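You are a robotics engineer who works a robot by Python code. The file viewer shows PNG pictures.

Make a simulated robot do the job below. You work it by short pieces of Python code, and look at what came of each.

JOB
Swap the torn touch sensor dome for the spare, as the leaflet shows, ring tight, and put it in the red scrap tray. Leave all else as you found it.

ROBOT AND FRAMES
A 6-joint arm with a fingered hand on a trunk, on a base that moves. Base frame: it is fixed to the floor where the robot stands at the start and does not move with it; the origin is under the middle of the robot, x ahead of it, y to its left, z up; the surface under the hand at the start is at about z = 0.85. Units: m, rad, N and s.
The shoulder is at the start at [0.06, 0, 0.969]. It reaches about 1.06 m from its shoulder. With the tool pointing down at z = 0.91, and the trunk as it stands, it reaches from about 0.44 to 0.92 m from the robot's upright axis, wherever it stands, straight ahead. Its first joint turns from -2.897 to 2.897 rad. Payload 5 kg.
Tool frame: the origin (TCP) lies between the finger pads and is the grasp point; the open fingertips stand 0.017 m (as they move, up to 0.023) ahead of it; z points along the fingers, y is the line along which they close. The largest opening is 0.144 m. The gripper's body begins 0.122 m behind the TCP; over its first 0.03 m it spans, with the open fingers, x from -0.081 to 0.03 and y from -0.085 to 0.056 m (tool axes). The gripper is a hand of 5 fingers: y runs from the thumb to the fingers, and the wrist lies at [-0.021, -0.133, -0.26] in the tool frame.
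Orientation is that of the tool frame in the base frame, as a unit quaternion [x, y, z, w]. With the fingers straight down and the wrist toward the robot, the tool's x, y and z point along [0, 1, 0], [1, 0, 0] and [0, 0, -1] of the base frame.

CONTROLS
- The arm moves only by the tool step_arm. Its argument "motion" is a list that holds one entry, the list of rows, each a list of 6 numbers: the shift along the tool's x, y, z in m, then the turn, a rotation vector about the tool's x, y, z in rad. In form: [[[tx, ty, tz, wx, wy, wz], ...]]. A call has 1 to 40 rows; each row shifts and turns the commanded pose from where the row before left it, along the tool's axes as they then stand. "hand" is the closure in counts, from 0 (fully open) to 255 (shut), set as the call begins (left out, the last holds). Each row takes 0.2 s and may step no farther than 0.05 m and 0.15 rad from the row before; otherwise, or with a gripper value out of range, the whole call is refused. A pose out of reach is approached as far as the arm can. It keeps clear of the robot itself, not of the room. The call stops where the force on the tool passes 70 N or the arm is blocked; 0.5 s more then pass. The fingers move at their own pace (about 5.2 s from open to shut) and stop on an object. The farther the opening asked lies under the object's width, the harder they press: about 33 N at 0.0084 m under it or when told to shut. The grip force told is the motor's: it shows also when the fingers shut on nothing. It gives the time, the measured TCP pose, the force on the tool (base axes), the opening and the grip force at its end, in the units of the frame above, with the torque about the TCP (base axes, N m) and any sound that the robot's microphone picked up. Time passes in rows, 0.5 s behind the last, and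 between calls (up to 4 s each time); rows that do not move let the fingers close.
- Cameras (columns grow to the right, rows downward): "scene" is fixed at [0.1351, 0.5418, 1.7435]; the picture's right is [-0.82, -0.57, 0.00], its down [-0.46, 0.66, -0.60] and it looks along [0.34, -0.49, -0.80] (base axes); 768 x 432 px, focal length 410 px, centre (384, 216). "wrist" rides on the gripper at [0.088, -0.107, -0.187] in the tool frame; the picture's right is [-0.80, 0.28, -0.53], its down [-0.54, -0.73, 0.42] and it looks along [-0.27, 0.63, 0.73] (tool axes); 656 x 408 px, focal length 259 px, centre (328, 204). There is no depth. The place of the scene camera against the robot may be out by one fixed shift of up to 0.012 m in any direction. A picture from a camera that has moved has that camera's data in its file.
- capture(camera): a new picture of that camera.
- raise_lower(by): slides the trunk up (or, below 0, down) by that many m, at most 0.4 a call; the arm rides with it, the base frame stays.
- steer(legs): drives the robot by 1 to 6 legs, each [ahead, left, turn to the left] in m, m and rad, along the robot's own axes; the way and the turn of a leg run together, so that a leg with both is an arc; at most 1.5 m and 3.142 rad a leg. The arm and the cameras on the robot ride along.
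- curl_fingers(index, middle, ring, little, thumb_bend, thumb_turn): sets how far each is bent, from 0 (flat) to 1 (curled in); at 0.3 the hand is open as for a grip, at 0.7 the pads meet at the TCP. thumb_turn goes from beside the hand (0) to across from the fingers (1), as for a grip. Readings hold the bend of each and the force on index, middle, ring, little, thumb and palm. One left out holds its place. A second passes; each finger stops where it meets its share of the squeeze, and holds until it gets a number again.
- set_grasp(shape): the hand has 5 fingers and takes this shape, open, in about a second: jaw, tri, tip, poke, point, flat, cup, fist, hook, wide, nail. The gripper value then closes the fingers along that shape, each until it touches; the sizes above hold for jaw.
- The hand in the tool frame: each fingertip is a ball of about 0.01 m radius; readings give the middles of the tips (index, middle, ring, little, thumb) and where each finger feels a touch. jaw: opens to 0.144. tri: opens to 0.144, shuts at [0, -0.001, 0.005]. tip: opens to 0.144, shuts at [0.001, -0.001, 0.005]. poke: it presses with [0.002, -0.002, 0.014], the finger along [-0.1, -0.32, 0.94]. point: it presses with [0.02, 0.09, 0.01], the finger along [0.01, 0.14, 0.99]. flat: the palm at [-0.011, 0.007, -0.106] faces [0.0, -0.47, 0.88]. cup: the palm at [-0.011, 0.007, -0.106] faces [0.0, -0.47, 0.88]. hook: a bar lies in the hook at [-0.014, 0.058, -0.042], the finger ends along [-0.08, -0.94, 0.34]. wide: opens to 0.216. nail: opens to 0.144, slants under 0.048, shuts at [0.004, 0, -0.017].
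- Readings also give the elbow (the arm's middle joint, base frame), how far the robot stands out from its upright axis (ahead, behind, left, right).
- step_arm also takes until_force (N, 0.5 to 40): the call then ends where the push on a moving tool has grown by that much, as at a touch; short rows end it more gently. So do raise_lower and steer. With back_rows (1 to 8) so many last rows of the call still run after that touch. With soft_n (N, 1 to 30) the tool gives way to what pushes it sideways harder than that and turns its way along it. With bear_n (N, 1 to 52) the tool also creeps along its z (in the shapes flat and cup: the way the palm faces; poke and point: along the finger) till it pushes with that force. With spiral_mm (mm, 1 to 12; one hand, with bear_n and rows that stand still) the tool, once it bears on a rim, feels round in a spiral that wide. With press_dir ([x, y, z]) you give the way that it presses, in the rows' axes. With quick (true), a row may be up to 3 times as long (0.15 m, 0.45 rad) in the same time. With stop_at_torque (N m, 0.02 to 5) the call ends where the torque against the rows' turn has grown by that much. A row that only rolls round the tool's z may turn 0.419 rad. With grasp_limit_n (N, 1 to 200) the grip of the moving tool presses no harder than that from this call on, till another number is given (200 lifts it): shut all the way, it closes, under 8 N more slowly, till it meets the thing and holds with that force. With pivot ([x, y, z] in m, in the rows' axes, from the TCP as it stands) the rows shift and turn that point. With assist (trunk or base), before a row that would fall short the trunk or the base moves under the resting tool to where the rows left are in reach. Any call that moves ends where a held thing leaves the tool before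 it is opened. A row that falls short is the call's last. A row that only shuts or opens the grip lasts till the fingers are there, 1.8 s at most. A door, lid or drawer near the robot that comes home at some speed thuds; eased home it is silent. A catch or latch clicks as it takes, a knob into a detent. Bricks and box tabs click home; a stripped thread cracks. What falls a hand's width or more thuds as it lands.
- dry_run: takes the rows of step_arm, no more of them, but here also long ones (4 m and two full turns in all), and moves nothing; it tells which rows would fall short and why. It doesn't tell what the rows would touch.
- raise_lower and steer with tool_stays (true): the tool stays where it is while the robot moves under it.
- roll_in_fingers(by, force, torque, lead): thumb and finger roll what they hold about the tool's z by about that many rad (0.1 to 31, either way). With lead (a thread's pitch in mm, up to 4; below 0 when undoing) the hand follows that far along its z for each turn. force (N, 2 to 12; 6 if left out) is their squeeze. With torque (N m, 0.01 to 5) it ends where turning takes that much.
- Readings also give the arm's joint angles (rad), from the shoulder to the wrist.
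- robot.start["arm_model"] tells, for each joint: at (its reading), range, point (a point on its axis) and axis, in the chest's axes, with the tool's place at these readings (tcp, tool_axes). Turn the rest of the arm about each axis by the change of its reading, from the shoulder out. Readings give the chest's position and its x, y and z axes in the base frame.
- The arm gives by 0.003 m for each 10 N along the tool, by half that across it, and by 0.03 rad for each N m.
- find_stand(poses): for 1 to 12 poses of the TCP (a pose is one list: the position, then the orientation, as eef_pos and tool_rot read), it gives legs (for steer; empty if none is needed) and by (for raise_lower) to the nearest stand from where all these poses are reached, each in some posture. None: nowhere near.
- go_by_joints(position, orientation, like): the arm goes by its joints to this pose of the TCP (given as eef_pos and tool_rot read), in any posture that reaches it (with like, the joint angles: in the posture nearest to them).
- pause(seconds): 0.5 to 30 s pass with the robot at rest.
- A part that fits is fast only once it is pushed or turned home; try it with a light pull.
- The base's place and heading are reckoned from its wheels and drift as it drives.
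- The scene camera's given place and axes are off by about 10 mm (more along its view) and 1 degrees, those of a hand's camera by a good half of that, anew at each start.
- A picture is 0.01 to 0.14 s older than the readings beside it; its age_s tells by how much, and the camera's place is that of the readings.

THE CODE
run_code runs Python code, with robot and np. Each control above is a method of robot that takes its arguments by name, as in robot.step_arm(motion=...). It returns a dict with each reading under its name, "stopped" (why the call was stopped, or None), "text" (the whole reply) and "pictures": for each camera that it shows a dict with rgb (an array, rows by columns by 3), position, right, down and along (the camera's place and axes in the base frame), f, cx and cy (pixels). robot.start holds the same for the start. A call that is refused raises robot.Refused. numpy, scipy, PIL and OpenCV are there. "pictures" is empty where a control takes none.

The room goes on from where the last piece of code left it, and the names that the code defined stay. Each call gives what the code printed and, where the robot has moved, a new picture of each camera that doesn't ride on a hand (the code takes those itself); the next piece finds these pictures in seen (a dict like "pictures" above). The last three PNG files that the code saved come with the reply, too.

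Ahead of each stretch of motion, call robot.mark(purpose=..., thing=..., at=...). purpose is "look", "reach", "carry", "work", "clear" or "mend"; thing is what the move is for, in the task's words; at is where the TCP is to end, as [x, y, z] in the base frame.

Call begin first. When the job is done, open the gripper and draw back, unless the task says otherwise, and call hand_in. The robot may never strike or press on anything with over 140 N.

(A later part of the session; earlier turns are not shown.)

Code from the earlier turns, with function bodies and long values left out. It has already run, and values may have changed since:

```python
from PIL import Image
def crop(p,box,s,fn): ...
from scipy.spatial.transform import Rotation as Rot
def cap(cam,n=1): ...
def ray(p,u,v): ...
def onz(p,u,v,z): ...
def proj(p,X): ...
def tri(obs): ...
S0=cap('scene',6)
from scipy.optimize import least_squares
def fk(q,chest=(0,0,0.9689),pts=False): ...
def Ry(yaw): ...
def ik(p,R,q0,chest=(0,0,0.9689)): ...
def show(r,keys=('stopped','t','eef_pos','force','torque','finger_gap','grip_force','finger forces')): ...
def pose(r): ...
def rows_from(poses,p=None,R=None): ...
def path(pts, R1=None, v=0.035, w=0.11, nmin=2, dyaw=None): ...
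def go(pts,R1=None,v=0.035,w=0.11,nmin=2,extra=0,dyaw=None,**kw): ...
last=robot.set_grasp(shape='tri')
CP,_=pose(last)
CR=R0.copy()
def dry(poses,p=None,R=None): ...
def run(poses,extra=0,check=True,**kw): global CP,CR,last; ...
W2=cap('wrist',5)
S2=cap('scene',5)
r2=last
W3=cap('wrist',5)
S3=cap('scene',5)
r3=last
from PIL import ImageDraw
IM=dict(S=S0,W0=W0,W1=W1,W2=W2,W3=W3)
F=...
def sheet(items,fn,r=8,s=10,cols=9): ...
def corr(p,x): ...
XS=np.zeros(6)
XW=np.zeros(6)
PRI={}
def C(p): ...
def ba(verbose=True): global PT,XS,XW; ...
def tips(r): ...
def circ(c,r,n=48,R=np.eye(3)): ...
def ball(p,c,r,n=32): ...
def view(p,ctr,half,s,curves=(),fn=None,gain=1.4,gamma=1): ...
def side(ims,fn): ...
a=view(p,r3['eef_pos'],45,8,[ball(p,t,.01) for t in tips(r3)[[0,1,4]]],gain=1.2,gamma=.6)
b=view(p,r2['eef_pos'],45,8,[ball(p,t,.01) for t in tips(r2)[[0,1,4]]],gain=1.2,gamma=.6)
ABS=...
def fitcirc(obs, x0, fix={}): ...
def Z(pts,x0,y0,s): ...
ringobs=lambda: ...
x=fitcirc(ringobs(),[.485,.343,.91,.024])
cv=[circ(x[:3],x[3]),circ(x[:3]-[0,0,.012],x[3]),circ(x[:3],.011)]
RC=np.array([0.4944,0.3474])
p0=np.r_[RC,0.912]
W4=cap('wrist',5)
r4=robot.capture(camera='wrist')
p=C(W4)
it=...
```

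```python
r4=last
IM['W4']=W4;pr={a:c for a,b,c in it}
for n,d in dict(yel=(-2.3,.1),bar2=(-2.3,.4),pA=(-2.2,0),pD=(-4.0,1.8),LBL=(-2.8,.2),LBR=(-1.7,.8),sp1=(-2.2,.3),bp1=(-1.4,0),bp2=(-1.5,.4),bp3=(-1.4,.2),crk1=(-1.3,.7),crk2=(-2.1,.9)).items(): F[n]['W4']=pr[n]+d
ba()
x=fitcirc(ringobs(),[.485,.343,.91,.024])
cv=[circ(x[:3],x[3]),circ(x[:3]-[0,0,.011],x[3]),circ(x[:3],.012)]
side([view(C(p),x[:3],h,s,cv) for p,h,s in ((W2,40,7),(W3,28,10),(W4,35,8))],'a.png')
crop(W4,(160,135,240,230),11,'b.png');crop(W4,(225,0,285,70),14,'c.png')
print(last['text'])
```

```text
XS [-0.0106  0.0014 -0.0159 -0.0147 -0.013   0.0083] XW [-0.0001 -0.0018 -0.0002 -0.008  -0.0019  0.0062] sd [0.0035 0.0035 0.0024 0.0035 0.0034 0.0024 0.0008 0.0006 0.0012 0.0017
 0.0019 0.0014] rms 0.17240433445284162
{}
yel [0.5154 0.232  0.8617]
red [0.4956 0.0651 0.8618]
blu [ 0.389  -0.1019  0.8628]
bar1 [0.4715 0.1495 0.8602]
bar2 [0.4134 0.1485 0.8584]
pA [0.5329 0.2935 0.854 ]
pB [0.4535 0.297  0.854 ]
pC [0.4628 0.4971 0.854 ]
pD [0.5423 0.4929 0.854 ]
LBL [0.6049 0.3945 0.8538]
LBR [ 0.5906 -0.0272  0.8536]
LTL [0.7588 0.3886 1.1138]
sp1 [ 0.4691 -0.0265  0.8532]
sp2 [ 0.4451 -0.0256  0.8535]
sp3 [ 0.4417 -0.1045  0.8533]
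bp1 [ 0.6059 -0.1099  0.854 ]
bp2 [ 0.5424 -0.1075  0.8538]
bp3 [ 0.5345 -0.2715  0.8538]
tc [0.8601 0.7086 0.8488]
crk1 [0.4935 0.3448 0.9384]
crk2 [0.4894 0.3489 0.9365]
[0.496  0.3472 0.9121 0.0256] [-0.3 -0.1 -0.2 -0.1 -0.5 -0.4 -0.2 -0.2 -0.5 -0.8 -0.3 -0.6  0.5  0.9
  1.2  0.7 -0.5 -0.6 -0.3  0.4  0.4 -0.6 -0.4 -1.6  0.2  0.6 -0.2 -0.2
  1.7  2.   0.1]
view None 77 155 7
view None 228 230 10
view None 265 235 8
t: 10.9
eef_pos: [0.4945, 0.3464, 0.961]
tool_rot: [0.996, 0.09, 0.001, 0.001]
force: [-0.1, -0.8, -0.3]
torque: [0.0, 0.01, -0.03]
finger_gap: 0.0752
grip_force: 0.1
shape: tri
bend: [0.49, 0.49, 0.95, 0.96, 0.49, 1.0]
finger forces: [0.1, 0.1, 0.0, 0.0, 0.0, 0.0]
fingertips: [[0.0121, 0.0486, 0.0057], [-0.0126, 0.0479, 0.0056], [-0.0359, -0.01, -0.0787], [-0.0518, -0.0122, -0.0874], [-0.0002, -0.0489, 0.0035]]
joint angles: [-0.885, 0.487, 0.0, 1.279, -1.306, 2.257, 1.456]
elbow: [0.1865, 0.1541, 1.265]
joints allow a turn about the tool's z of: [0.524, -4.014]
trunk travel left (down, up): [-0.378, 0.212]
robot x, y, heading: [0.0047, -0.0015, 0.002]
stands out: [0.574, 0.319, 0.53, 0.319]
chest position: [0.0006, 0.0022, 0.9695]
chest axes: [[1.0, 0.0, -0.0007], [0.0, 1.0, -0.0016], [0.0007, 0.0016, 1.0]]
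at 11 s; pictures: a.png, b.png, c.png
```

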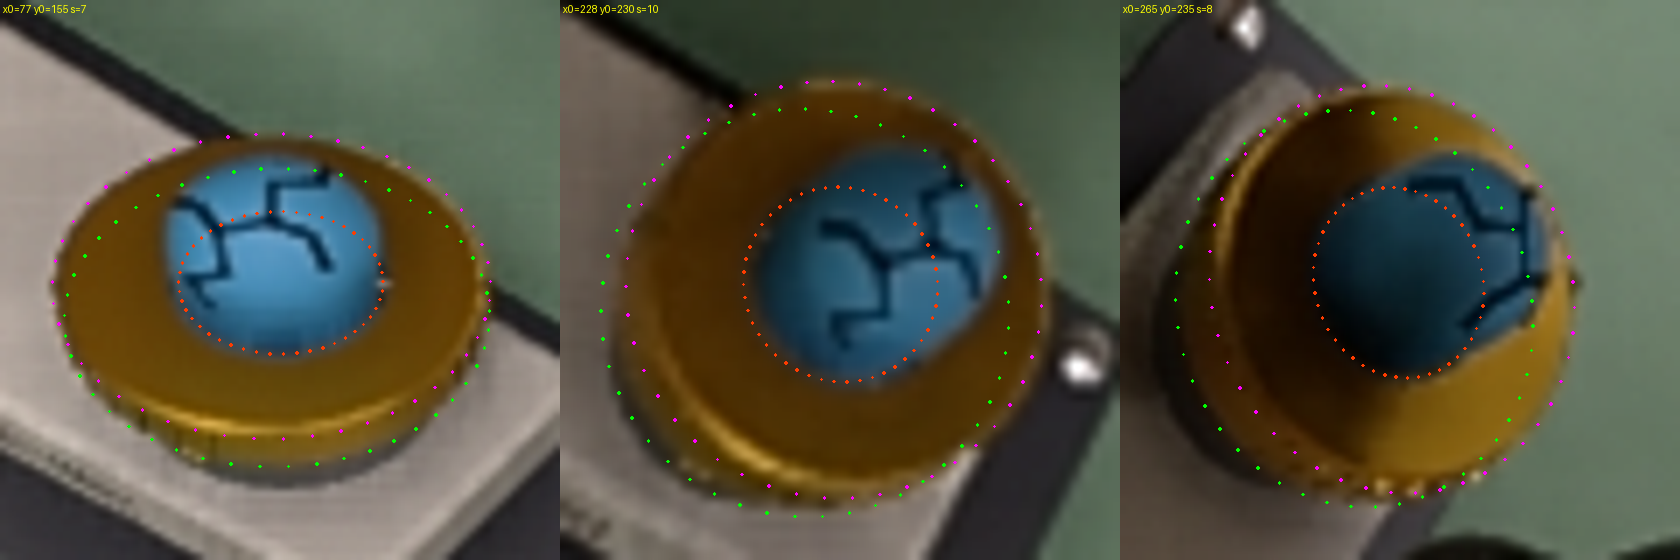

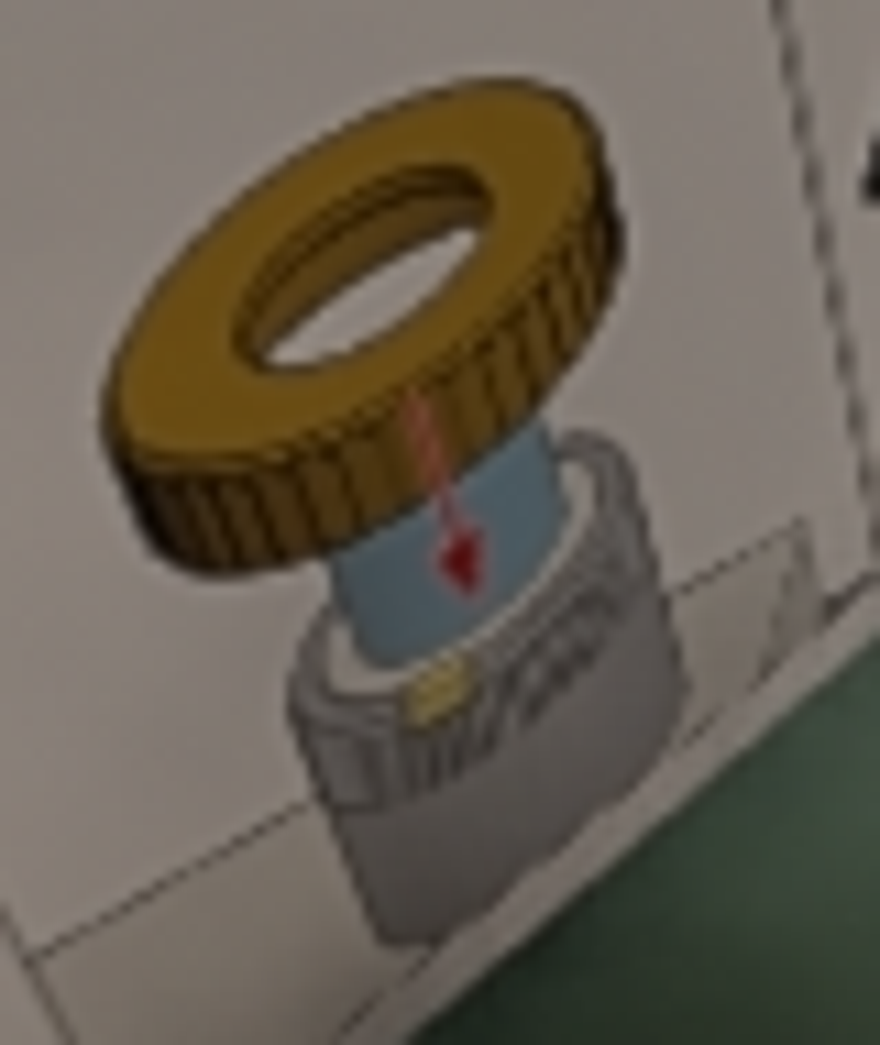

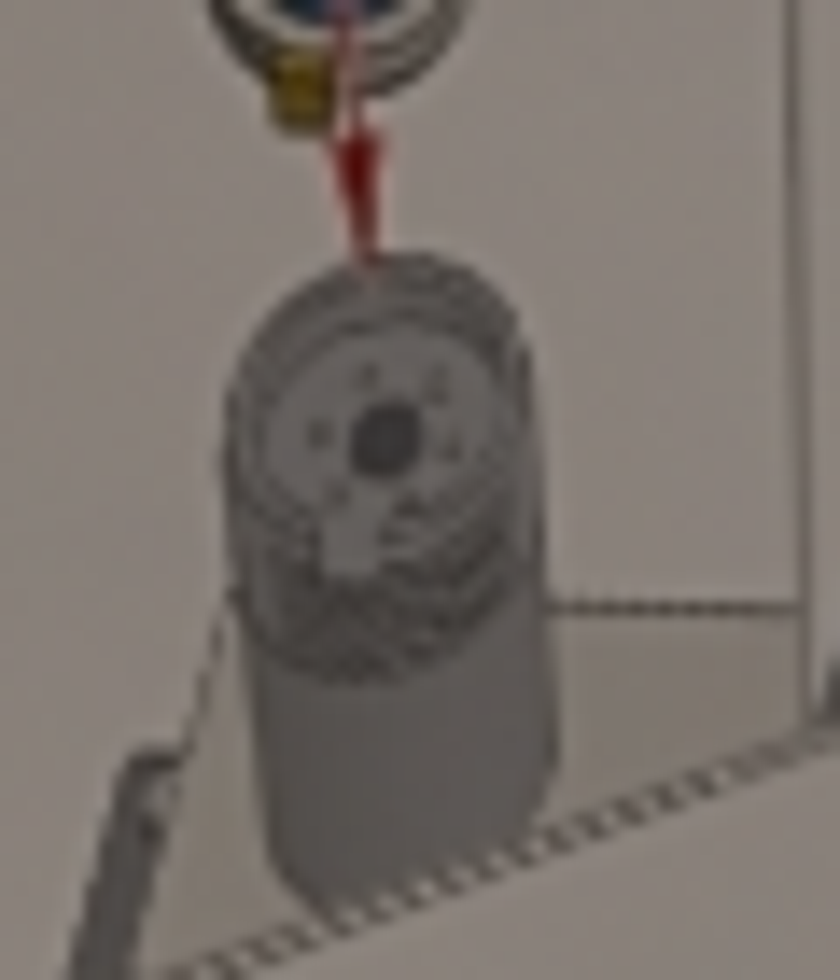

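```python
RC=np.array([0.4958,0.3471])
robot.mark(purpose='reach',thing='ring of the torn touch sensor',at=[*RC,0.912])
go([np.r_[RC,0.94],np.r_[RC,0.9125]],v=.015)
W5=cap('wrist',3);r5=last
run([],extra=5,hand=255,grasp_limit_n=20)
print(last['text'])
W6=cap('wrist',3);r6=last
side([view(C(p),x[:3],50,7,cv,gamma=.7,gain=1.2) for p in (W5,W6)],'a.png')
```

```text
{'stopped': None, 't': 12.4, 'eef_pos': [0.4947, 0.3463, 0.9126], 'force': [-0.5, 0.1, 0.9], 'torque': [-0.01, 0.0, 0.01], 'finger_gap': 0.0752, 'grip_force': 0.1, 'finger forces': [0.0, 0.0, 0.0, 0.1, 0.0, 0.0]} yaw -79.7 z [ 0.002 -0.002 -1.   ]
   joints allow a turn about the tool's z of : [1.92, -1.92]
{'stopped': None, 't': 15.3, 'eef_pos': [0.4944, 0.3463, 0.9126], 'force': [-0.6, -1.1, 0.2], 'torque': [-0.02, 0.0, 0.02], 'finger_gap': 0.0404, 'grip_force': 20.2, 'finger forces': [10.5, 9.3, 0.1, 0.0, 19.1, 0.1]} yaw -79.8 z [ 0.002 -0.002 -1.   ]
   mean force : [-0.16, -0.31, 0.11]
   touch : [[0.0106, 0.0249, 0.0068], [-0.0081, 0.0223, 0.005], None, None, [0.0006, -0.0227, 0.0042]]
   joints allow a turn about the tool's z of : [1.92, -1.92]
t: 15.3
eef_pos: [0.4944, 0.3463, 0.9126]
tool_rot: [0.996, 0.089, 0.001, 0.001]
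force: [-0.6, -1.1, 0.2]
mean force: [-0.16, -0.31, 0.11]
torque: [-0.02, 0.0, 0.02]
finger_gap: 0.0404
grip_force: 20.2
shape: tri
bend: [0.58, 0.6, 1.0, 1.0, 0.59, 1.0]
finger forces: [10.5, 9.3, 0.1, 0.0, 19.1, 0.1]
fingertips: [[0.012, 0.0319, 0.0068], [-0.0136, 0.0283, 0.0054], [-0.0347, -0.0082, -0.0919], [-0.052, -0.0085, -0.1], [-0.0002, -0.0304, 0.0049]]
touch: [[0.0106, 0.0249, 0.0068], [-0.0081, 0.0223, 0.005], -, -, [0.0006, -0.0227, 0.0042]]
joint angles: [-0.883, 0.513, 0.0, 1.361, -1.204, 2.105, 1.599]
elbow: [0.191, 0.1625, 1.2602]
joints allow a turn about the tool's z of: [1.92, -1.92]
trunk travel left (down, up): [-0.378, 0.212]
robot x, y, heading: [0.0047, -0.0015, 0.002]
stands out: [0.575, 0.319, 0.534, 0.319]
chest position: [0.0006, 0.0023, 0.9694]
chest axes: [[1.0, 0.0, -0.0008], [0.0, 1.0, -0.0017], [0.0008, 0.0017, 1.0]]
view None 277 209 7
view None 276 209 7
at 15 s; pictures: scene, a.png
```

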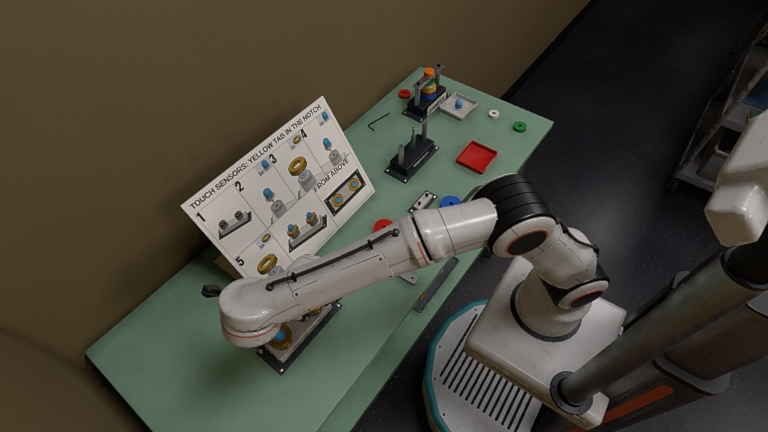

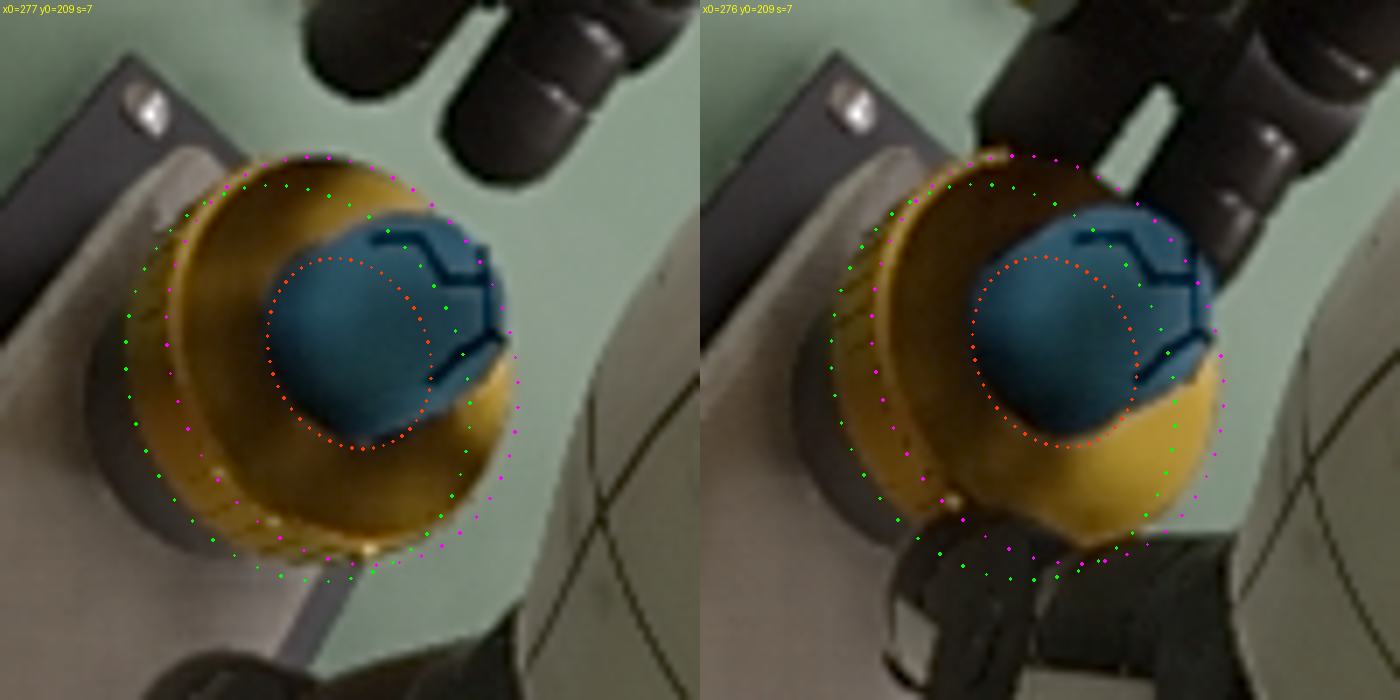

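```python
def circ3(P):
    P=np.array(P)[:,:2];A=np.c_[2*P,np.ones(len(P))];s=np.linalg.lstsq(A,(P**2).sum(1),rcond=None)[0];return s[:2],np.sqrt(s[2]+s[:2]@s[:2])
def held(r):
    t=[r['touch'][i] for i in (0,1,4)] if 'touch' in r else [None]
    a=circ3(np.array(r['fingertips'])[[0,1,4]]);p,R=pose(r)
    print('   tips circle',a[0],round(a[1],4),'base',(p+R@np.r_[a[0],0.005]), 'touch circle',circ3(t) if all(x is not None for x in t) else None)
held(last)
def turnposes(ang,piv=(0,0),dz=0,w=.15,dxy=(0,0),nmin=1):
    for n in range(nmin,41):
        k=np.arange(n);sp=np.minimum(1,np.minimum(k+1,n-k)/2.);sp/=sp.sum()
        if sp.max()*abs(ang)<=w:break
    pv=np.r_[piv,0];c=CP+CR@pv;out=[]
    for s in np.cumsum(sp):
        R=Rot.from_euler('z',ang*s).as_matrix()@CR;out.append((c+np.r_[dxy,dz]*s-R@pv,R))
    return out
robot.mark(purpose='work',thing='ring of the torn touch sensor',at=[*RC,0.914])
for a in (0.04,0.04,0.06,0.1):
    run(turnposes(a,(0.0025,0.0007),w=.05));held(last)
```

```text
tips circle [0.0033 0.0013] 0.0319 base [0.4978 0.3456 0.9076] touch circle (array([0.0043, 0.0014]), np.float64(0.02435351109491883))
{'stopped': None, 't': 15.8, 'eef_pos': [0.4942, 0.3459, 0.9126], 'force': [-2.1, 0.5, 0.5], 'torque': [-0.01, -0.02, -0.15], 'finger_gap': 0.0404, 'grip_force': 19.6, 'finger forces': [10.5, 9.6, 0.0, 0.0, 19.7, 0.1]} yaw -77.9 z [ 0.004 -0.004 -1.   ]
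   touch : [[0.0096, 0.0257, 0.0068], [-0.0096, 0.0209, 0.0057], None, None, [0.0012, -0.0222, 0.0042]]
   joints allow a turn about the tool's z of : [1.92, -1.745]
   tips circle [0.0034 0.0006] 0.0325 base [0.4976 0.346  0.9076] touch circle (array([0.0054, 0.0018]), np.float64(0.024315482231759326))
{'stopped': None, 't': 16.3, 'eef_pos': [0.493, 0.3458, 0.9121], 'force': [-1.7, -1.8, 0.0], 'torque': [0.01, -0.01, -0.21], 'finger_gap': 0.0401, 'grip_force': 19.8, 'finger forces': [10.5, 10.2, 0.1, 0.1, 18.9, 0.0]} yaw -75.7 z [ 0.001 -0.008 -1.   ]
   touch : [[0.0103, 0.0243, 0.006], [-0.0088, 0.0206, 0.0047], None, None, [0.0023, -0.0234, 0.004]]
   joints allow a turn about the tool's z of : [1.92, -1.745]
   tips circle [0.0032 0.0014] 0.0318 base [0.4965 0.3452 0.9071] touch circle (array([0.005 , 0.0007]), np.float64(0.024220759737361645))
{'stopped': None, 't': 17.1, 'eef_pos': [0.4927, 0.3456, 0.912], 'force': [-1.4, -0.9, 0.2], 'torque': [-0.04, -0.02, -0.35], 'finger_gap': 0.0395, 'grip_force': 20.2, 'finger forces': [9.9, 11.6, 0.1, 0.1, 19.4, 0.1]} yaw -72.5 z [-0.004 -0.001 -1.   ]
   touch : [[0.0101, 0.0246, 0.0057], [-0.0095, 0.021, 0.0055], None, None, [0.0018, -0.0235, 0.0039]]
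   joints allow a turn about the tool's z of : [1.92, -1.745]
   tips circle [0.0064 0.0004] 0.0318 base [0.4989 0.3471 0.907 ] touch circle (array([0.0043, 0.0008]), np.float64(0.02446035574774927))
{'stopped': None, 't': 17.9, 'eef_pos': [0.494, 0.3446, 0.9136], 'force': [0.6, -0.6, 0.0], 'torque': [-0.03, 0.01, -0.32], 'finger_gap': 0.0395, 'grip_force': 20.0, 'finger forces': [9.8, 11.7, 0.0, 0.0, 19.7, 0.0]} yaw -66.7 z [-0.002 -0.    -1.   ]
   touch : [[0.0101, 0.0249, 0.0054], [-0.0092, 0.0213, 0.0053], None, None, [0.0021, -0.0232, 0.0044]]
   joints allow a turn about the tool's z of : [2.094, -1.571]
   tips circle [0.0064 0.0006] 0.0317 base [0.5001 0.3466 0.9086] touch circle (array([0.0046, 0.0011]), np.float64(0.024430806796330085))
at 18 s; pictures: scene
```

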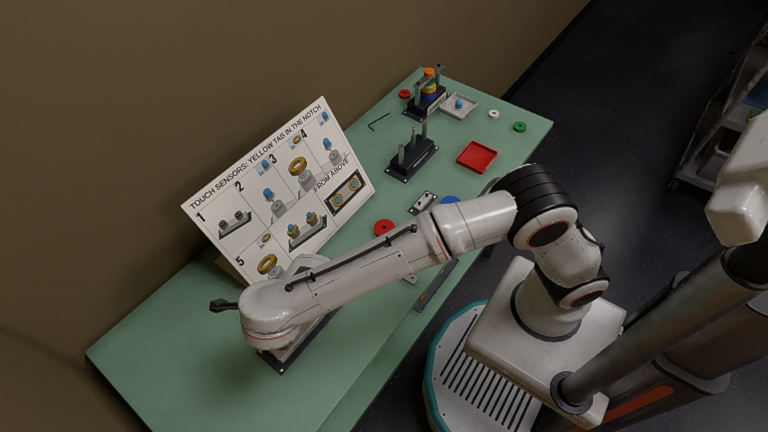

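```python
run(turnposes(0.6,(0.003,0.0007),w=.15,dz=.0002));held(last)
W7=cap('wrist',3);r7=last
view(C(W7),x[:3],50,8,cv,'a.png',gamma=.7,gain=1.2)
```

```text
{'stopped': None, 't': 19.4, 'eef_pos': [0.4955, 0.3441, 0.9135], 'force': [1.5, 2.6, -0.6], 'torque': [-0.03, -0.1, -0.03], 'finger_gap': 0.0393, 'grip_force': 20.1, 'finger forces': [10.2, 10.4, 0.0, 0.0, 18.8, 0.1]} yaw -31.7 z [ 0.002 -0.003 -1.   ]
   touch : [[0.0116, 0.0236, 0.0063], [-0.0096, 0.0222, 0.0057], None, None, [-0.0019, -0.0238, 0.0036]]
   joints allow a turn about the tool's z of : [2.618, -1.047]
   tips circle [0.0019 0.0004] 0.032 base [0.4968 0.3455 0.9085] touch circle (array([0.0025, 0.0006]), np.float64(0.024766002312122722))
view a.png 276 209 8
at 19 s; pictures: scene, a.png
```

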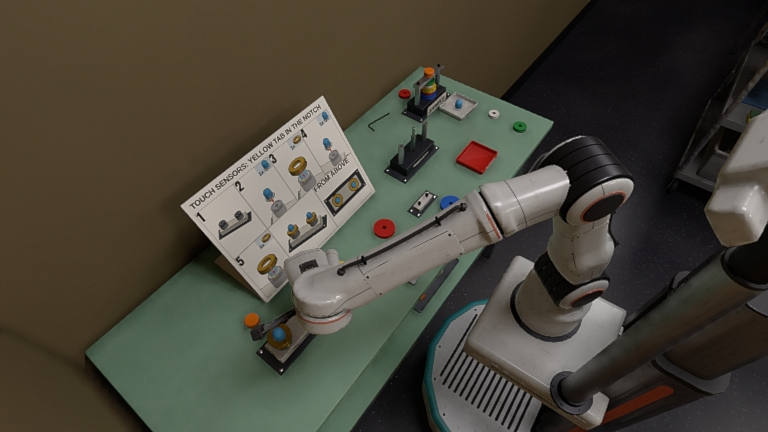

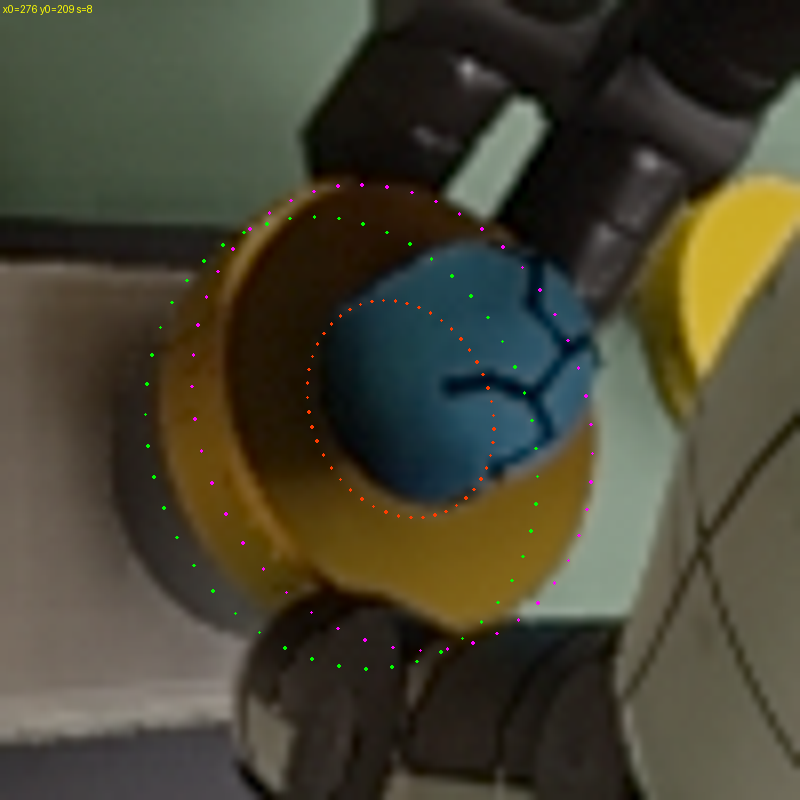

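```python
run(turnposes(np.radians(72),(0.0025,0.0007),w=.2,dz=.0004,dxy=(.0003,.0005)));held(last)
W8=cap('wrist',3);r8=last
run(turnposes(np.radians(70),(0.0025,0.0007),w=.2,dz=.0004));held(last)
W9=cap('wrist',3);r9=last
side([view(C(p),x[:3],50,7,cv,gamma=.7,gain=1.2) for p in (W8,W9)],'a.png')
def predsheet(ks,fn='b.png',names=('pA','pB','pC','pD','LBL','yel','bar1','bar2','crk1','crk2','tc','LTL')):
    global pr
    it=[];pr={}
    for k in ks:
        p=C(IM[k])
        for n in names:
            X=PT[n];uv=proj(p,X)
            if (X-p['position'])@p['along']>0 and 0<uv[0]<656 and 0<uv[1]<408 and not(uv[0]>365 and uv[1]>150): it.append((n+' '+k,p,uv));pr[n,k]=uv
    sheet(it,fn,r=8,s=10,cols=8)
IM.update(W5=W5,W7=W7,W8=W8,W9=W9);predsheet(['W5','W7','W8','W9'])
```

```text
{'stopped': None, 't': 21.5, 'eef_pos': [0.4993, 0.3427, 0.9113], 'force': [3.0, -2.8, -0.5], 'torque': [0.01, -0.03, -0.02], 'finger_gap': 0.0389, 'grip_force': 19.9, 'finger forces': [9.7, 10.7, 0.0, 0.0, 18.4, 0.0]} yaw 40.2 z [ 0.003 -0.008 -1.   ]
   touch : [[0.0085, 0.0253, 0.0058], [-0.0089, 0.0216, 0.0061], None, None, [0.0005, -0.023, 0.0037]]
   joints allow a turn about the tool's z of : [0.0, 0.0]
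   tips circle [0.0031 0.0007] 0.0313 base [0.4979 0.3455 0.9063] touch circle (array([0.0045, 0.0011]), np.float64(0.024479061315239647))
{'stopped': None, 't': 23.4, 'eef_pos': [0.5009, 0.3471, 0.9127], 'force': [4.2, 1.5, -0.9], 'torque': [-0.03, 0.01, 0.03], 'finger_gap': 0.0384, 'grip_force': 19.5, 'finger forces': [9.6, 11.1, 0.0, 0.1, 18.7, 0.1]} yaw 110.0 z [ 0.    -0.002 -1.   ]
   touch : [[0.0096, 0.0252, 0.0062], [-0.0096, 0.021, 0.0066], None, None, [0.0004, -0.0238, 0.0042]]
   joints allow a turn about the tool's z of : [1.047, -0.698]
   tips circle [0.0031 0.0001] 0.0318 base [0.4979 0.3461 0.9077] touch circle (array([0.0049, 0.0007]), np.float64(0.024928322412850874))
view None 275 205 7
view None 276 204 7
at 23 s; pictures: scene, a.png, b.png
```

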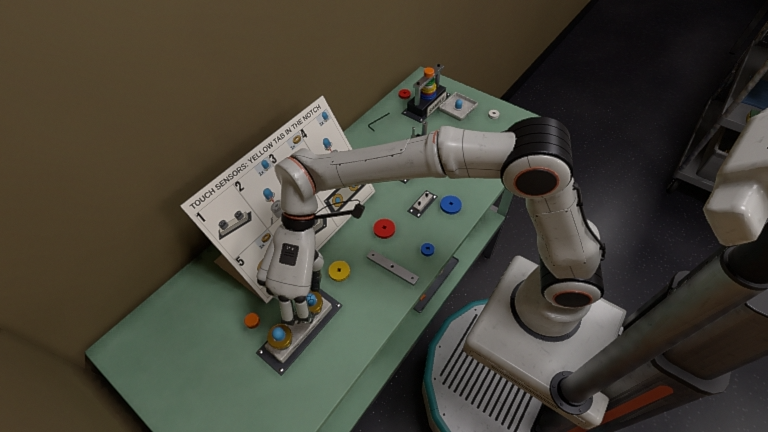

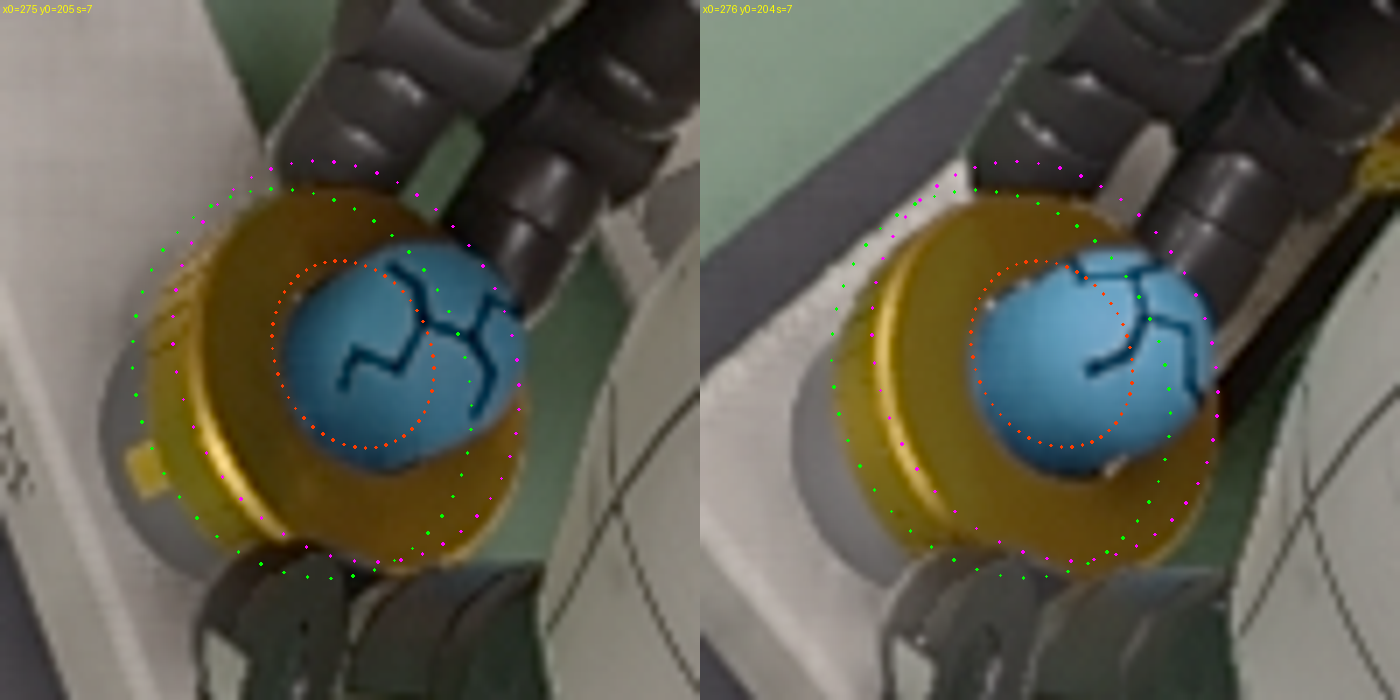

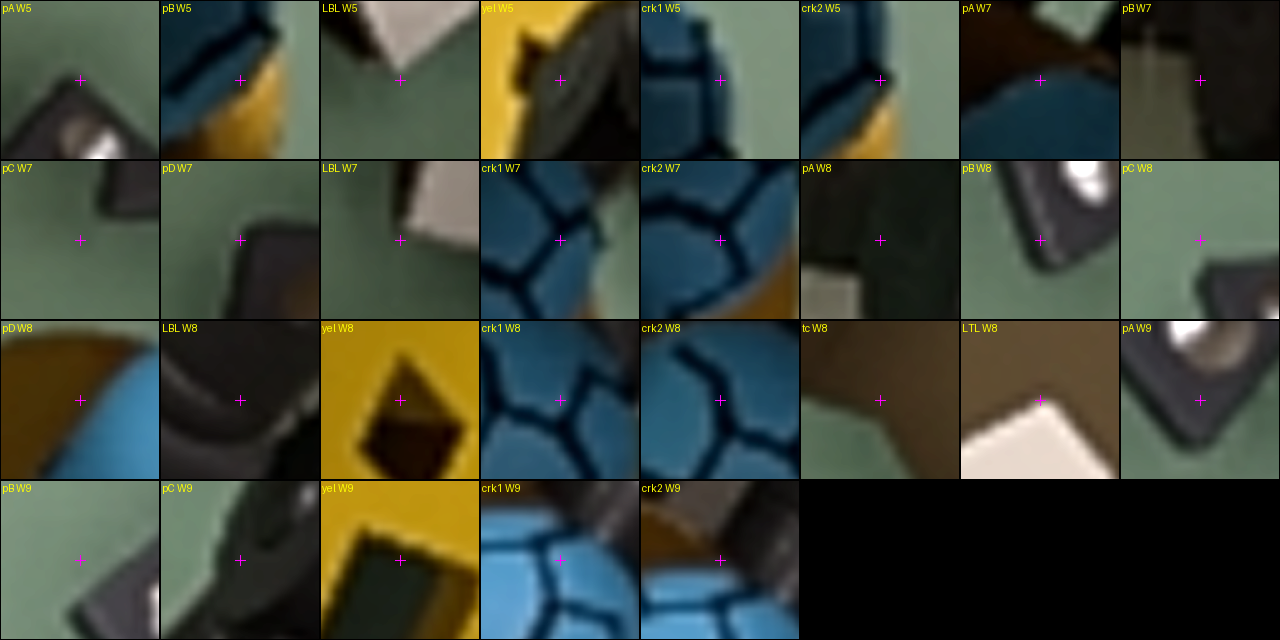

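```python
for (n,k),d in {('pA','W5'):(-1.2,-.8),('LBL','W5'):(-.1,-.7),('crk1','W5'):(-1.5,-1.0),('crk2','W5'):(-1.3,-.9),('pC','W7'):(1.4,-2.2),('pD','W7'):(.3,-2.1),('LBL','W7'):(.4,-1.0),('crk1','W7'):(.1,-1.1),('crk2','W7'):(.6,-1.4),
 ('pB','W8'):(.3,3.7),('pC','W8'):(-.6,2.4),('crk1','W8'):(.5,2.7),('crk2','W8'):(.8,3.0),('LTL','W8'):(.6,-.3),('tc','W8'):(-.2,1.6),('pA','W9'):(-.7,5.6),('pB','W9'):(-1.5,5.2),('crk1','W9'):(-1.0,4.5),('crk2','W9'):(0,4.3)}.items(): F[n][k]=pr[n,k]+d
import inspect
def ba(verbose=True,pe=.0006,re=.0015):
    global XS,XW,PT,EV
    names=list(F);P0=np.array([tri([(C(IM[k]),*uv) for k,uv in F[n].items()])[0] for n in names])
    wk=[k for k in IM if k[0]=='W']
    def res(x,det=False):
        xs,xw=x[:6],x[6:12];e=x[12:12+6*len(wk)].reshape(-1,6);P=x[12+6*len(wk):].reshape(-1,3)
        cams={k:(corr(p,xs) if k[0]=='S' else corr(p,xw+e[wk.index(k)])) for k,p in IM.items()}
        r=[];D={}
        for n,X in zip(names,P):
            for k,uv in F[n].items():
                d=proj(cams[k],X)-uv;r+=list(d/0.3);D[n+k]=d
            if n in PRI: r+=list((X-PRI[n][0])/PRI[n][1])
        for i,(p,X,uv,s) in enumerate(ABS):
            d=proj(corr(p,xs if p['f']>300 else xw),X)-uv;r+=list(d/s/2);D['abs%d'%i]=d
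        zz=np.array([P[names.index(n),2] for n in ('pA','pB','pC','pD')]);r+=list((zz-zz.mean())/0.0005)
        zz=np.array([P[names.index(n),2] for n in ('sp1','sp2','sp3','bp1','bp2','bp3')]);r+=list((zz-zz.mean())/0.0005)
        r+=[(P[names.index('LBL'),2]-P[names.index('LBR'),2])/.0005]
        r+=list(xs/[.012,.012,.018,.015,.015,.015])+list(xw/[.005,.005,.007,.009,.009,.009])+list((e/[pe,pe,pe,re,re,re]).ravel())
        return D if det else np.array(r)
    s=least_squares(res,np.r_[XS,XW,np.zeros(6*len(wk)),P0.ravel()],loss='soft_l1',f_scale=2,x_scale=0.01,max_nfev=25)
    XS,XW=s.x[:6],s.x[6:12];PT=dict(zip(names,s.x[12+6*len(wk):].reshape(-1,3)));EV=dict(zip(wk,s.x[12:12+6*len(wk)].reshape(-1,6)))
    sd=np.sqrt(np.diag(np.linalg.inv(s.jac.T@s.jac)))
    D=res(s.x,True);print('XS',XS,'XW',XW,'sd',sd[:12],'rms',np.sqrt(np.mean(np.square(list(D.values())))))
    print({k:v.round(1).tolist() for k,v in D.items() if np.abs(v).max()>.8})
    if verbose:
        for n in names:print(n,PT[n])
        for k in wk:print(k,EV[k])
ba()
x=fitcirc(ringobs(),[.485,.343,.91,.024]);x[3]=.0245
cv=[circ(x[:3],x[3]),circ(x[:3]-[0,0,.012],x[3]),circ(x[:3],.012)]
side([view(C(p),x[:3],36,6,cv,gamma=.7,gain=1.2) for p in (W5,W7,W8,W9)],'a.png')
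```

```text
XS [-0.0127  0.0047 -0.0113 -0.011  -0.012   0.0068] XW [-0.0007 -0.0013  0.0021 -0.0053 -0.0002  0.0054] sd [0.0031 0.0031 0.0022 0.0029 0.003  0.002  0.001  0.0008 0.0013 0.0016
 0.0015 0.0014] rms 0.1889217973577484
{'abs1': [0.3, 0.9], 'abs5': [0.9, 0.1]}
yel [0.5167 0.2307 0.8607]
red [0.4972 0.0642 0.861 ]
blu [ 0.391  -0.1026  0.8623]
bar1 [0.4731 0.1484 0.8593]
bar2 [0.415  0.1473 0.8576]
pA [0.5342 0.2921 0.8527]
pB [0.455  0.2954 0.8523]
pC [0.4638 0.4948 0.8526]
pD [0.5432 0.4911 0.8527]
LBL [0.6054 0.393  0.8531]
LBR [ 0.5921 -0.0279  0.8531]
LTL [0.7572 0.3884 1.1129]
sp1 [ 0.4708 -0.0273  0.8526]
sp2 [ 0.4469 -0.0264  0.8531]
sp3 [ 0.4436 -0.1051  0.8528]
bp1 [ 0.6074 -0.1103  0.854 ]
bp2 [ 0.544  -0.108   0.8537]
bp3 [ 0.5363 -0.2716  0.8538]
tc [0.8585 0.7056 0.8485]
crk1 [0.4945 0.3434 0.9368]
crk2 [0.4904 0.3475 0.9352]
W0 [ 0.0001  0.0001 -0.0002 -0.0006  0.0001  0.0005]
W1 [-0.0002 -0.0003  0.0001  0.0002 -0.0001  0.0006]
W2 [ 0.0006  0.0002 -0.      0.0004  0.0009 -0.0013]
W3 [-0.0003  0.0009  0.0001 -0.0011 -0.0007 -0.0013]
W4 [-0.0006 -0.0009 -0.0001  0.     -0.0005  0.0005]
W5 [ 0.0002 -0.0002 -0.0008 -0.0001 -0.0001  0.0003]
W7 [-0.      0.0008  0.     -0.0011  0.0001 -0.0016]
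W8 [0.0003 0.     0.0008 0.0011 0.0005 0.0014]
W9 [-0.0002 -0.0008  0.0001  0.0012 -0.0003  0.0007]
[0.4974 0.3464 0.9109 0.0256] [-0.4 -0.2 -0.2 -0.1 -0.5 -0.3 -0.2 -0.2 -0.5 -0.8 -0.3 -0.6  0.9  1.1
  1.2  0.5 -0.9 -1.  -0.5  0.4  0.6 -0.3  0.  -2.2 -0.1  0.7  0.1  0.3
  1.9  1.9 -0.3]
view None 289 222 6
view None 290 223 6
view None 290 220 6
view None 290 221 6
at 23 s; pictures: a.png
```

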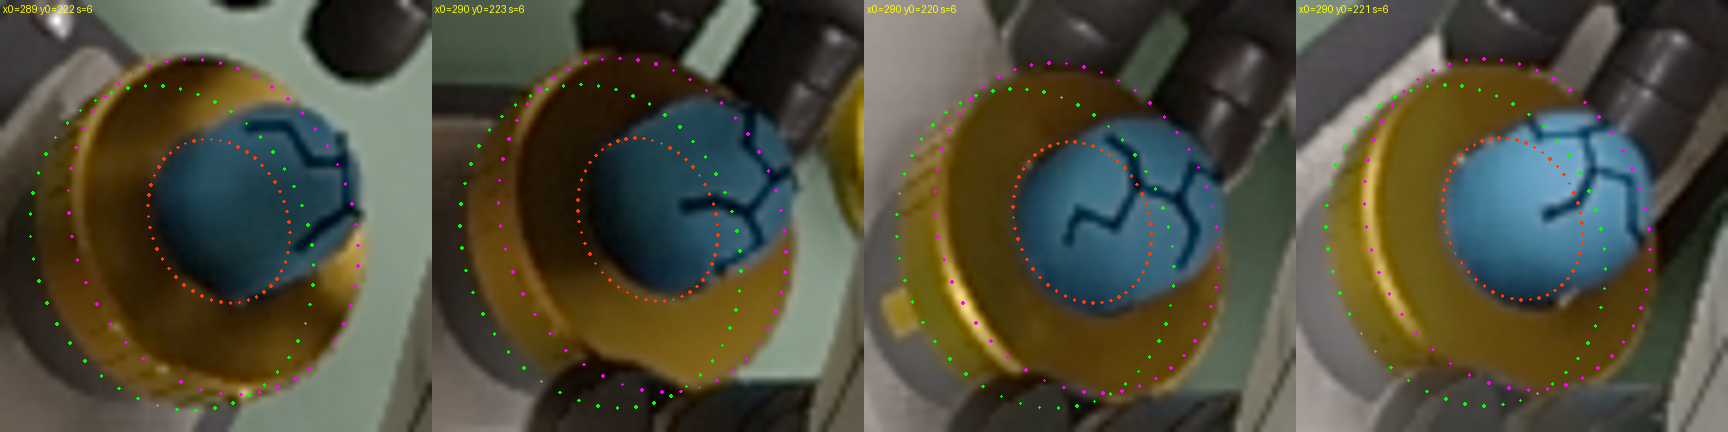

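```python
RC=np.array([0.4977,0.3458]);print(CP)
go(CP+[0,0,.003],v=.002,extra=2);held(last)
```

```text
[0.5015 0.3473 0.9135]
{'stopped': None, 't': 24.2, 'eef_pos': [0.5009, 0.3471, 0.9131], 'force': [4.4, 1.5, -3.6], 'torque': [0.05, -0.03, -0.01], 'finger_gap': 0.0386, 'grip_force': 20.2, 'finger forces': [9.2, 10.7, 0.0, 0.0, 18.3, 0.1]} yaw 110.3 z [-0.002 -0.002 -1.   ]
   mean force : [3.8, 1.47, -5.03]
   touch : [[0.0097, 0.0256, 0.0058], [-0.0094, 0.0205, 0.0056], None, None, [-0.0002, -0.0245, 0.0048]]
   joints allow a turn about the tool's z of : [1.047, -0.698]
   tips circle [0.0031 0.0001] 0.0318 base [0.4979 0.3461 0.9081] touch circle (array([0.0062, 0.0003]), np.float64(0.025579293751982955))
at 24 s; pictures: scene
```

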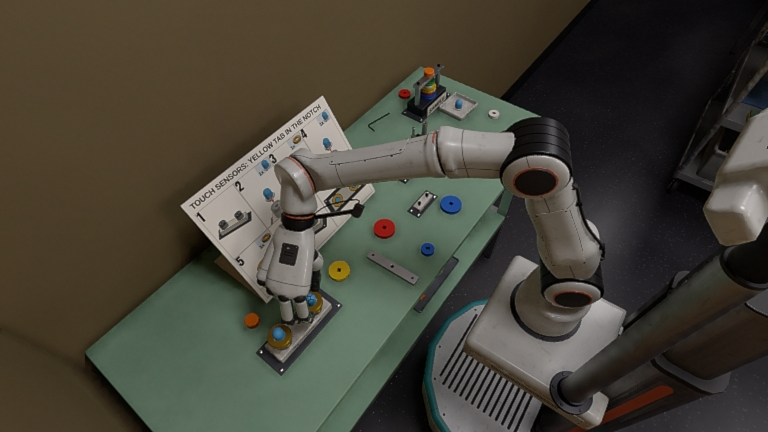

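```python
def yawof(R): return np.degrees(np.arctan2(R[1,1],R[0,1]))
def still(n): return [(CP.copy(),CR.copy())]*n
TURN=190.
def swing(to_yaw,z,hand=150,w=.3):
    R1=Ry(np.radians(to_yaw));tgt=np.r_[RC,z]-R1@[0,0.0007,0]
    run(still(3)+path([tgt],dyaw=np.radians(to_yaw-yawof(CR)),w=w),hand=hand)
robot.mark(purpose='work',thing='ring of the torn touch sensor',at=[*RC,0.916])
try:
    swing(-85,0.9145)
except robot.Refused as e:
    print('refused',e)
```

```text
{'stopped': None, 't': 30.1, 'eef_pos': [0.4966, 0.3448, 0.9155], 'force': [0.0, 0.1, 0.8], 'torque': [-0.02, 0.0, 0.01], 'finger_gap': 0.058, 'grip_force': 0.0, 'finger forces': [0.0, 0.0, 0.1, 0.0, 0.0, 0.0]} yaw -84.8 z [ 0.006 -0.002 -1.   ]
   joints allow a turn about the tool's z of : [0.873, -1.92]
at 30 s; pictures: scene
```

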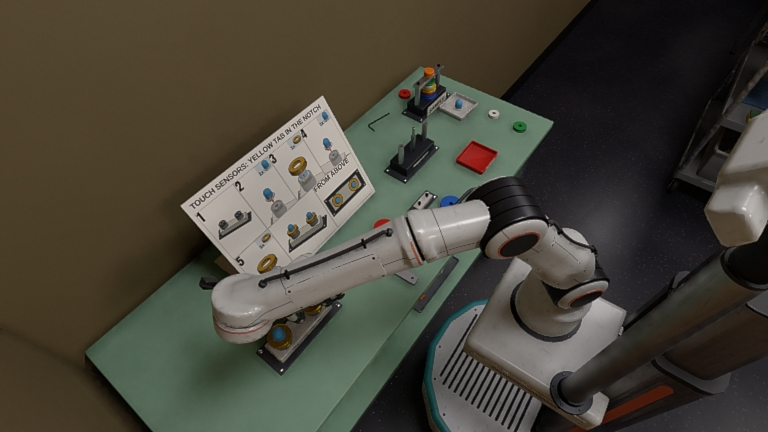

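```python
run([],extra=1,hand=255,grasp_limit_n=15);held(last)
Wa=cap('wrist',3)
run(turnposes(np.radians(195),(0.0005,0.0007),w=.25,dz=.004),extra=2);held(last);TURN+=195
Wb=cap('wrist',3)
x=np.r_[RC,0.912,.0245];cv=[circ(x[:3],x[3]),circ(x[:3]-[0,0,.012],x[3]),circ(x[:3],.012)]
side([view(C(p),x[:3],36,6,cv,gamma=.7,gain=1.2) for p in (W6,Wa,W9,Wb)],'a.png')
```

```text
{'stopped': None, 't': 31.6, 'eef_pos': [0.4964, 0.3448, 0.9153], 'force': [0.4, 2.5, 0.0], 'torque': [0.05, -0.01, 0.06], 'finger_gap': 0.04, 'grip_force': 14.5, 'finger forces': [6.9, 5.8, 0.0, 0.0, 15.1, 0.1]} yaw -85.0 z [ 0.006 -0.002 -1.   ]
   mean force : [0.05, 0.35, 0.05]
   touch : [[0.0117, 0.0217, 0.0054], [-0.0105, 0.0224, 0.0064], None, None, [0.0011, -0.0245, 0.0042]]
   joints allow a turn about the tool's z of : [0.873, -1.92]
   tips circle [-0.0001 -0.001 ] 0.0325 base [0.4962 0.3458 0.9103] touch circle (array([-0.0001,  0.0001]), np.float64(0.02461850468190457))
{'stopped': None, 't': 35.5, 'eef_pos': [0.499, 0.3444, 0.9158], 'force': [4.3, 6.5, -1.0], 'torque': [0.02, -0.06, -0.05], 'finger_gap': 0.0398, 'grip_force': 15.0, 'finger forces': [8.3, 9.6, 0.1, 0.1, 12.7, 0.1]} yaw 110.3 z [ 0.004 -0.001 -1.   ]
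   mean force : [3.59, 5.33, -1.47]
   touch : [[0.0099, 0.0238, 0.0063], [-0.0097, 0.024, 0.0059], None, None, [0.0001, -0.0239, 0.004]]
   joints allow a turn about the tool's z of : [1.047, -0.698]
   tips circle [0.0007 0.0008] 0.0326 base [0.4981 0.3449 0.9108] touch circle (array([-0.0001,  0.001 ]), np.float64(0.024905802882620724))
view None 290 221 6
view None 290 223 6
view None 290 221 6
view None 291 224 6
at 36 s; pictures: scene, a.png
```

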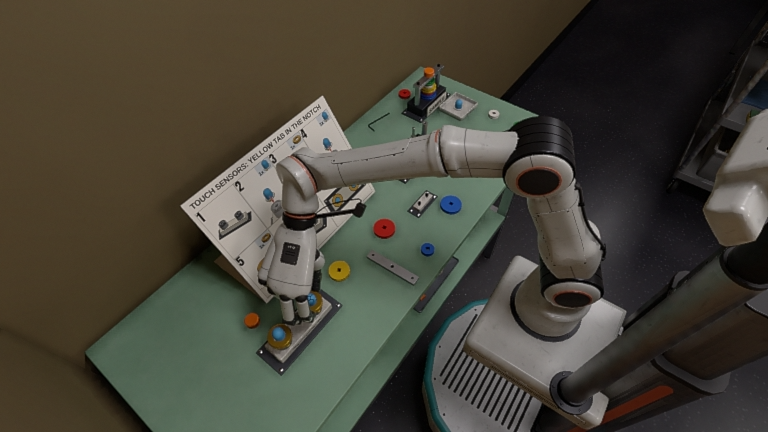

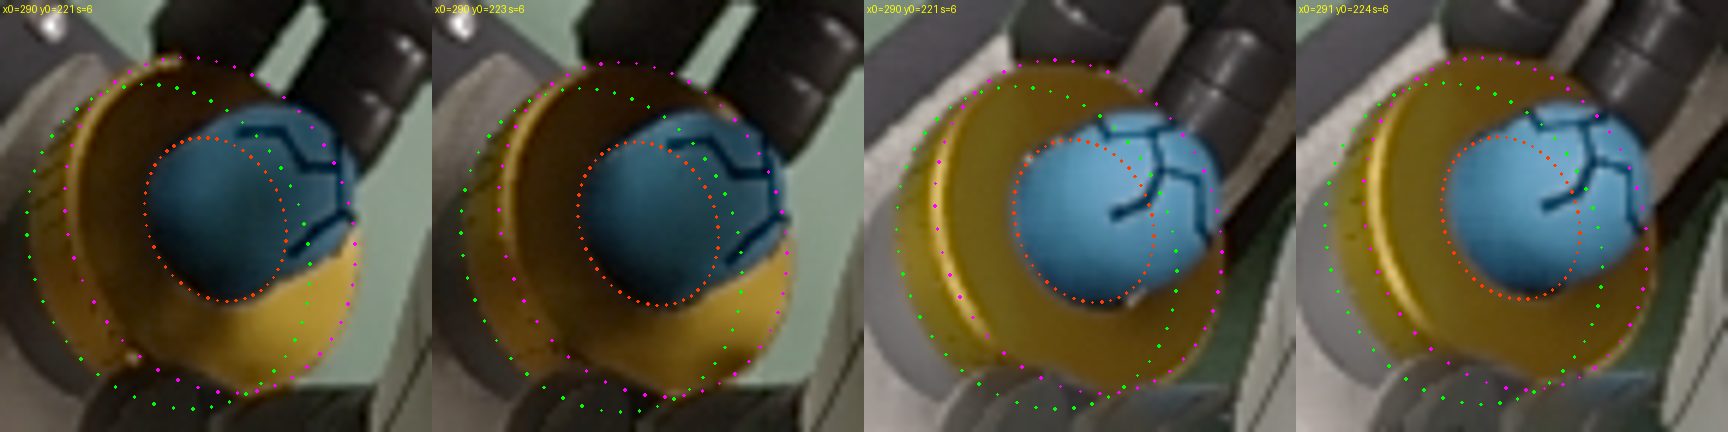

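```python
go(CP+[0.001,0.0015,.003],v=.002,extra=2);held(last);print(CP)
```

```text
{'stopped': None, 't': 36.4, 'eef_pos': [0.4991, 0.3452, 0.9154], 'force': [1.6, 3.1, -5.2], 'torque': [-0.05, -0.03, 0.03], 'finger_gap': 0.0389, 'grip_force': 14.6, 'finger forces': [7.7, 7.5, 0.0, 0.0, 12.2, 0.1]} yaw 110.4 z [-0.001 -0.004 -1.   ]
   mean force : [1.21, 3.68, -4.32]
   touch : [[0.0097, 0.0227, 0.0056], [-0.0103, 0.0226, 0.0054], None, None, [-0.0003, -0.0238, 0.0042]]
   joints allow a turn about the tool's z of : [1.047, -0.698]
   tips circle [ 0.0033 -0.0003] 0.0329 base [0.4961 0.3438 0.9104] touch circle (array([-0.0002,  0.0005]), np.float64(0.024301705503773054))
[0.4999 0.3469 0.9215]
at 36 s; pictures: scene
```

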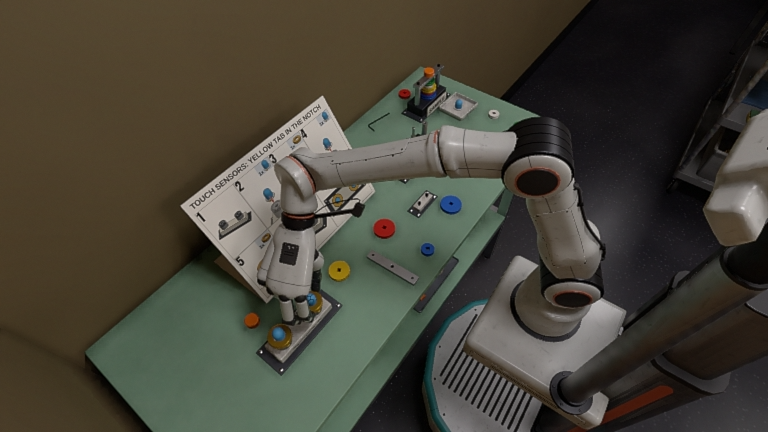

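```python
swing(-85,0.9155)
run([],extra=1,hand=255,grasp_limit_n=15);held(last)
Wa=cap('wrist',3)
run(turnposes(np.radians(195),(0.0005,0.0007),w=.25,dz=.0065,dxy=(.001,.002)),extra=2);held(last);TURN+=195;print(CP)
Wb=cap('wrist',3)
side([view(C(p),x[:3],36,6,cv,gamma=.7,gain=1.2) for p in (W6,Wa,W9,Wb)],'a.png')
```

```text
{'stopped': None, 't': 42.7, 'eef_pos': [0.4969, 0.3445, 0.916], 'force': [0.6, 0.4, -0.3], 'torque': [0.04, 0.0, 0.0], 'finger_gap': 0.0588, 'grip_force': 0.0, 'finger forces': [0.0, 0.0, 0.0, 0.0, 0.0, 0.0]} yaw -85.1 z [-0.002  0.002 -1.   ]
   joints allow a turn about the tool's z of : [0.873, -1.92]
{'stopped': None, 't': 44.2, 'eef_pos': [0.4968, 0.3448, 0.9156], 'force': [0.3, 1.1, 0.6], 'torque': [0.03, 0.01, -0.03], 'finger_gap': 0.0395, 'grip_force': 15.5, 'finger forces': [6.5, 5.8, 0.0, 0.1, 14.5, 0.0]} yaw -85.0 z [-0.004  0.002 -1.   ]
   mean force : [0.33, 0.46, 0.13]
   touch : [[0.0089, 0.0228, 0.0063], [-0.0086, 0.0213, 0.005], None, None, [-0.0006, -0.0256, 0.0036]]
   joints allow a turn about the tool's z of : [0.873, -1.92]
   tips circle [ 0.0012 -0.0009] 0.0323 base [0.4979 0.3458 0.9106] touch circle (array([ 0.0021, -0.001 ]), np.float64(0.024747871095247804))
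{'stopped': None, 't': 48.2, 'eef_pos': [0.5, 0.3451, 0.9191], 'force': [2.4, 0.4, -9.5], 'torque': [-0.01, -0.03, -0.06], 'finger_gap': 0.0378, 'grip_force': 14.8, 'finger forces': [7.1, 8.1, 0.0, 0.1, 13.8, 0.1]} yaw 110.1 z [ 0.004  0.001 -1.   ]
   mean force : [0.97, -0.32, -10.7]
   touch : [[0.0085, 0.0243, 0.0065], [-0.0092, 0.0233, 0.0057], None, None, [0.0, -0.0232, 0.0044]]
   joints allow a turn about the tool's z of : [1.047, -0.698]
   tips circle [-0.0001 -0.0004] 0.0323 base [0.5002 0.3448 0.9141] touch circle (array([0.0009, 0.0011]), np.float64(0.024361863685544095))
[0.4999 0.3474 0.922 ]
view None 290 221 6
view None 289 225 6
view None 290 221 6
view None 288 225 6
at 48 s; pictures: scene, a.png
```

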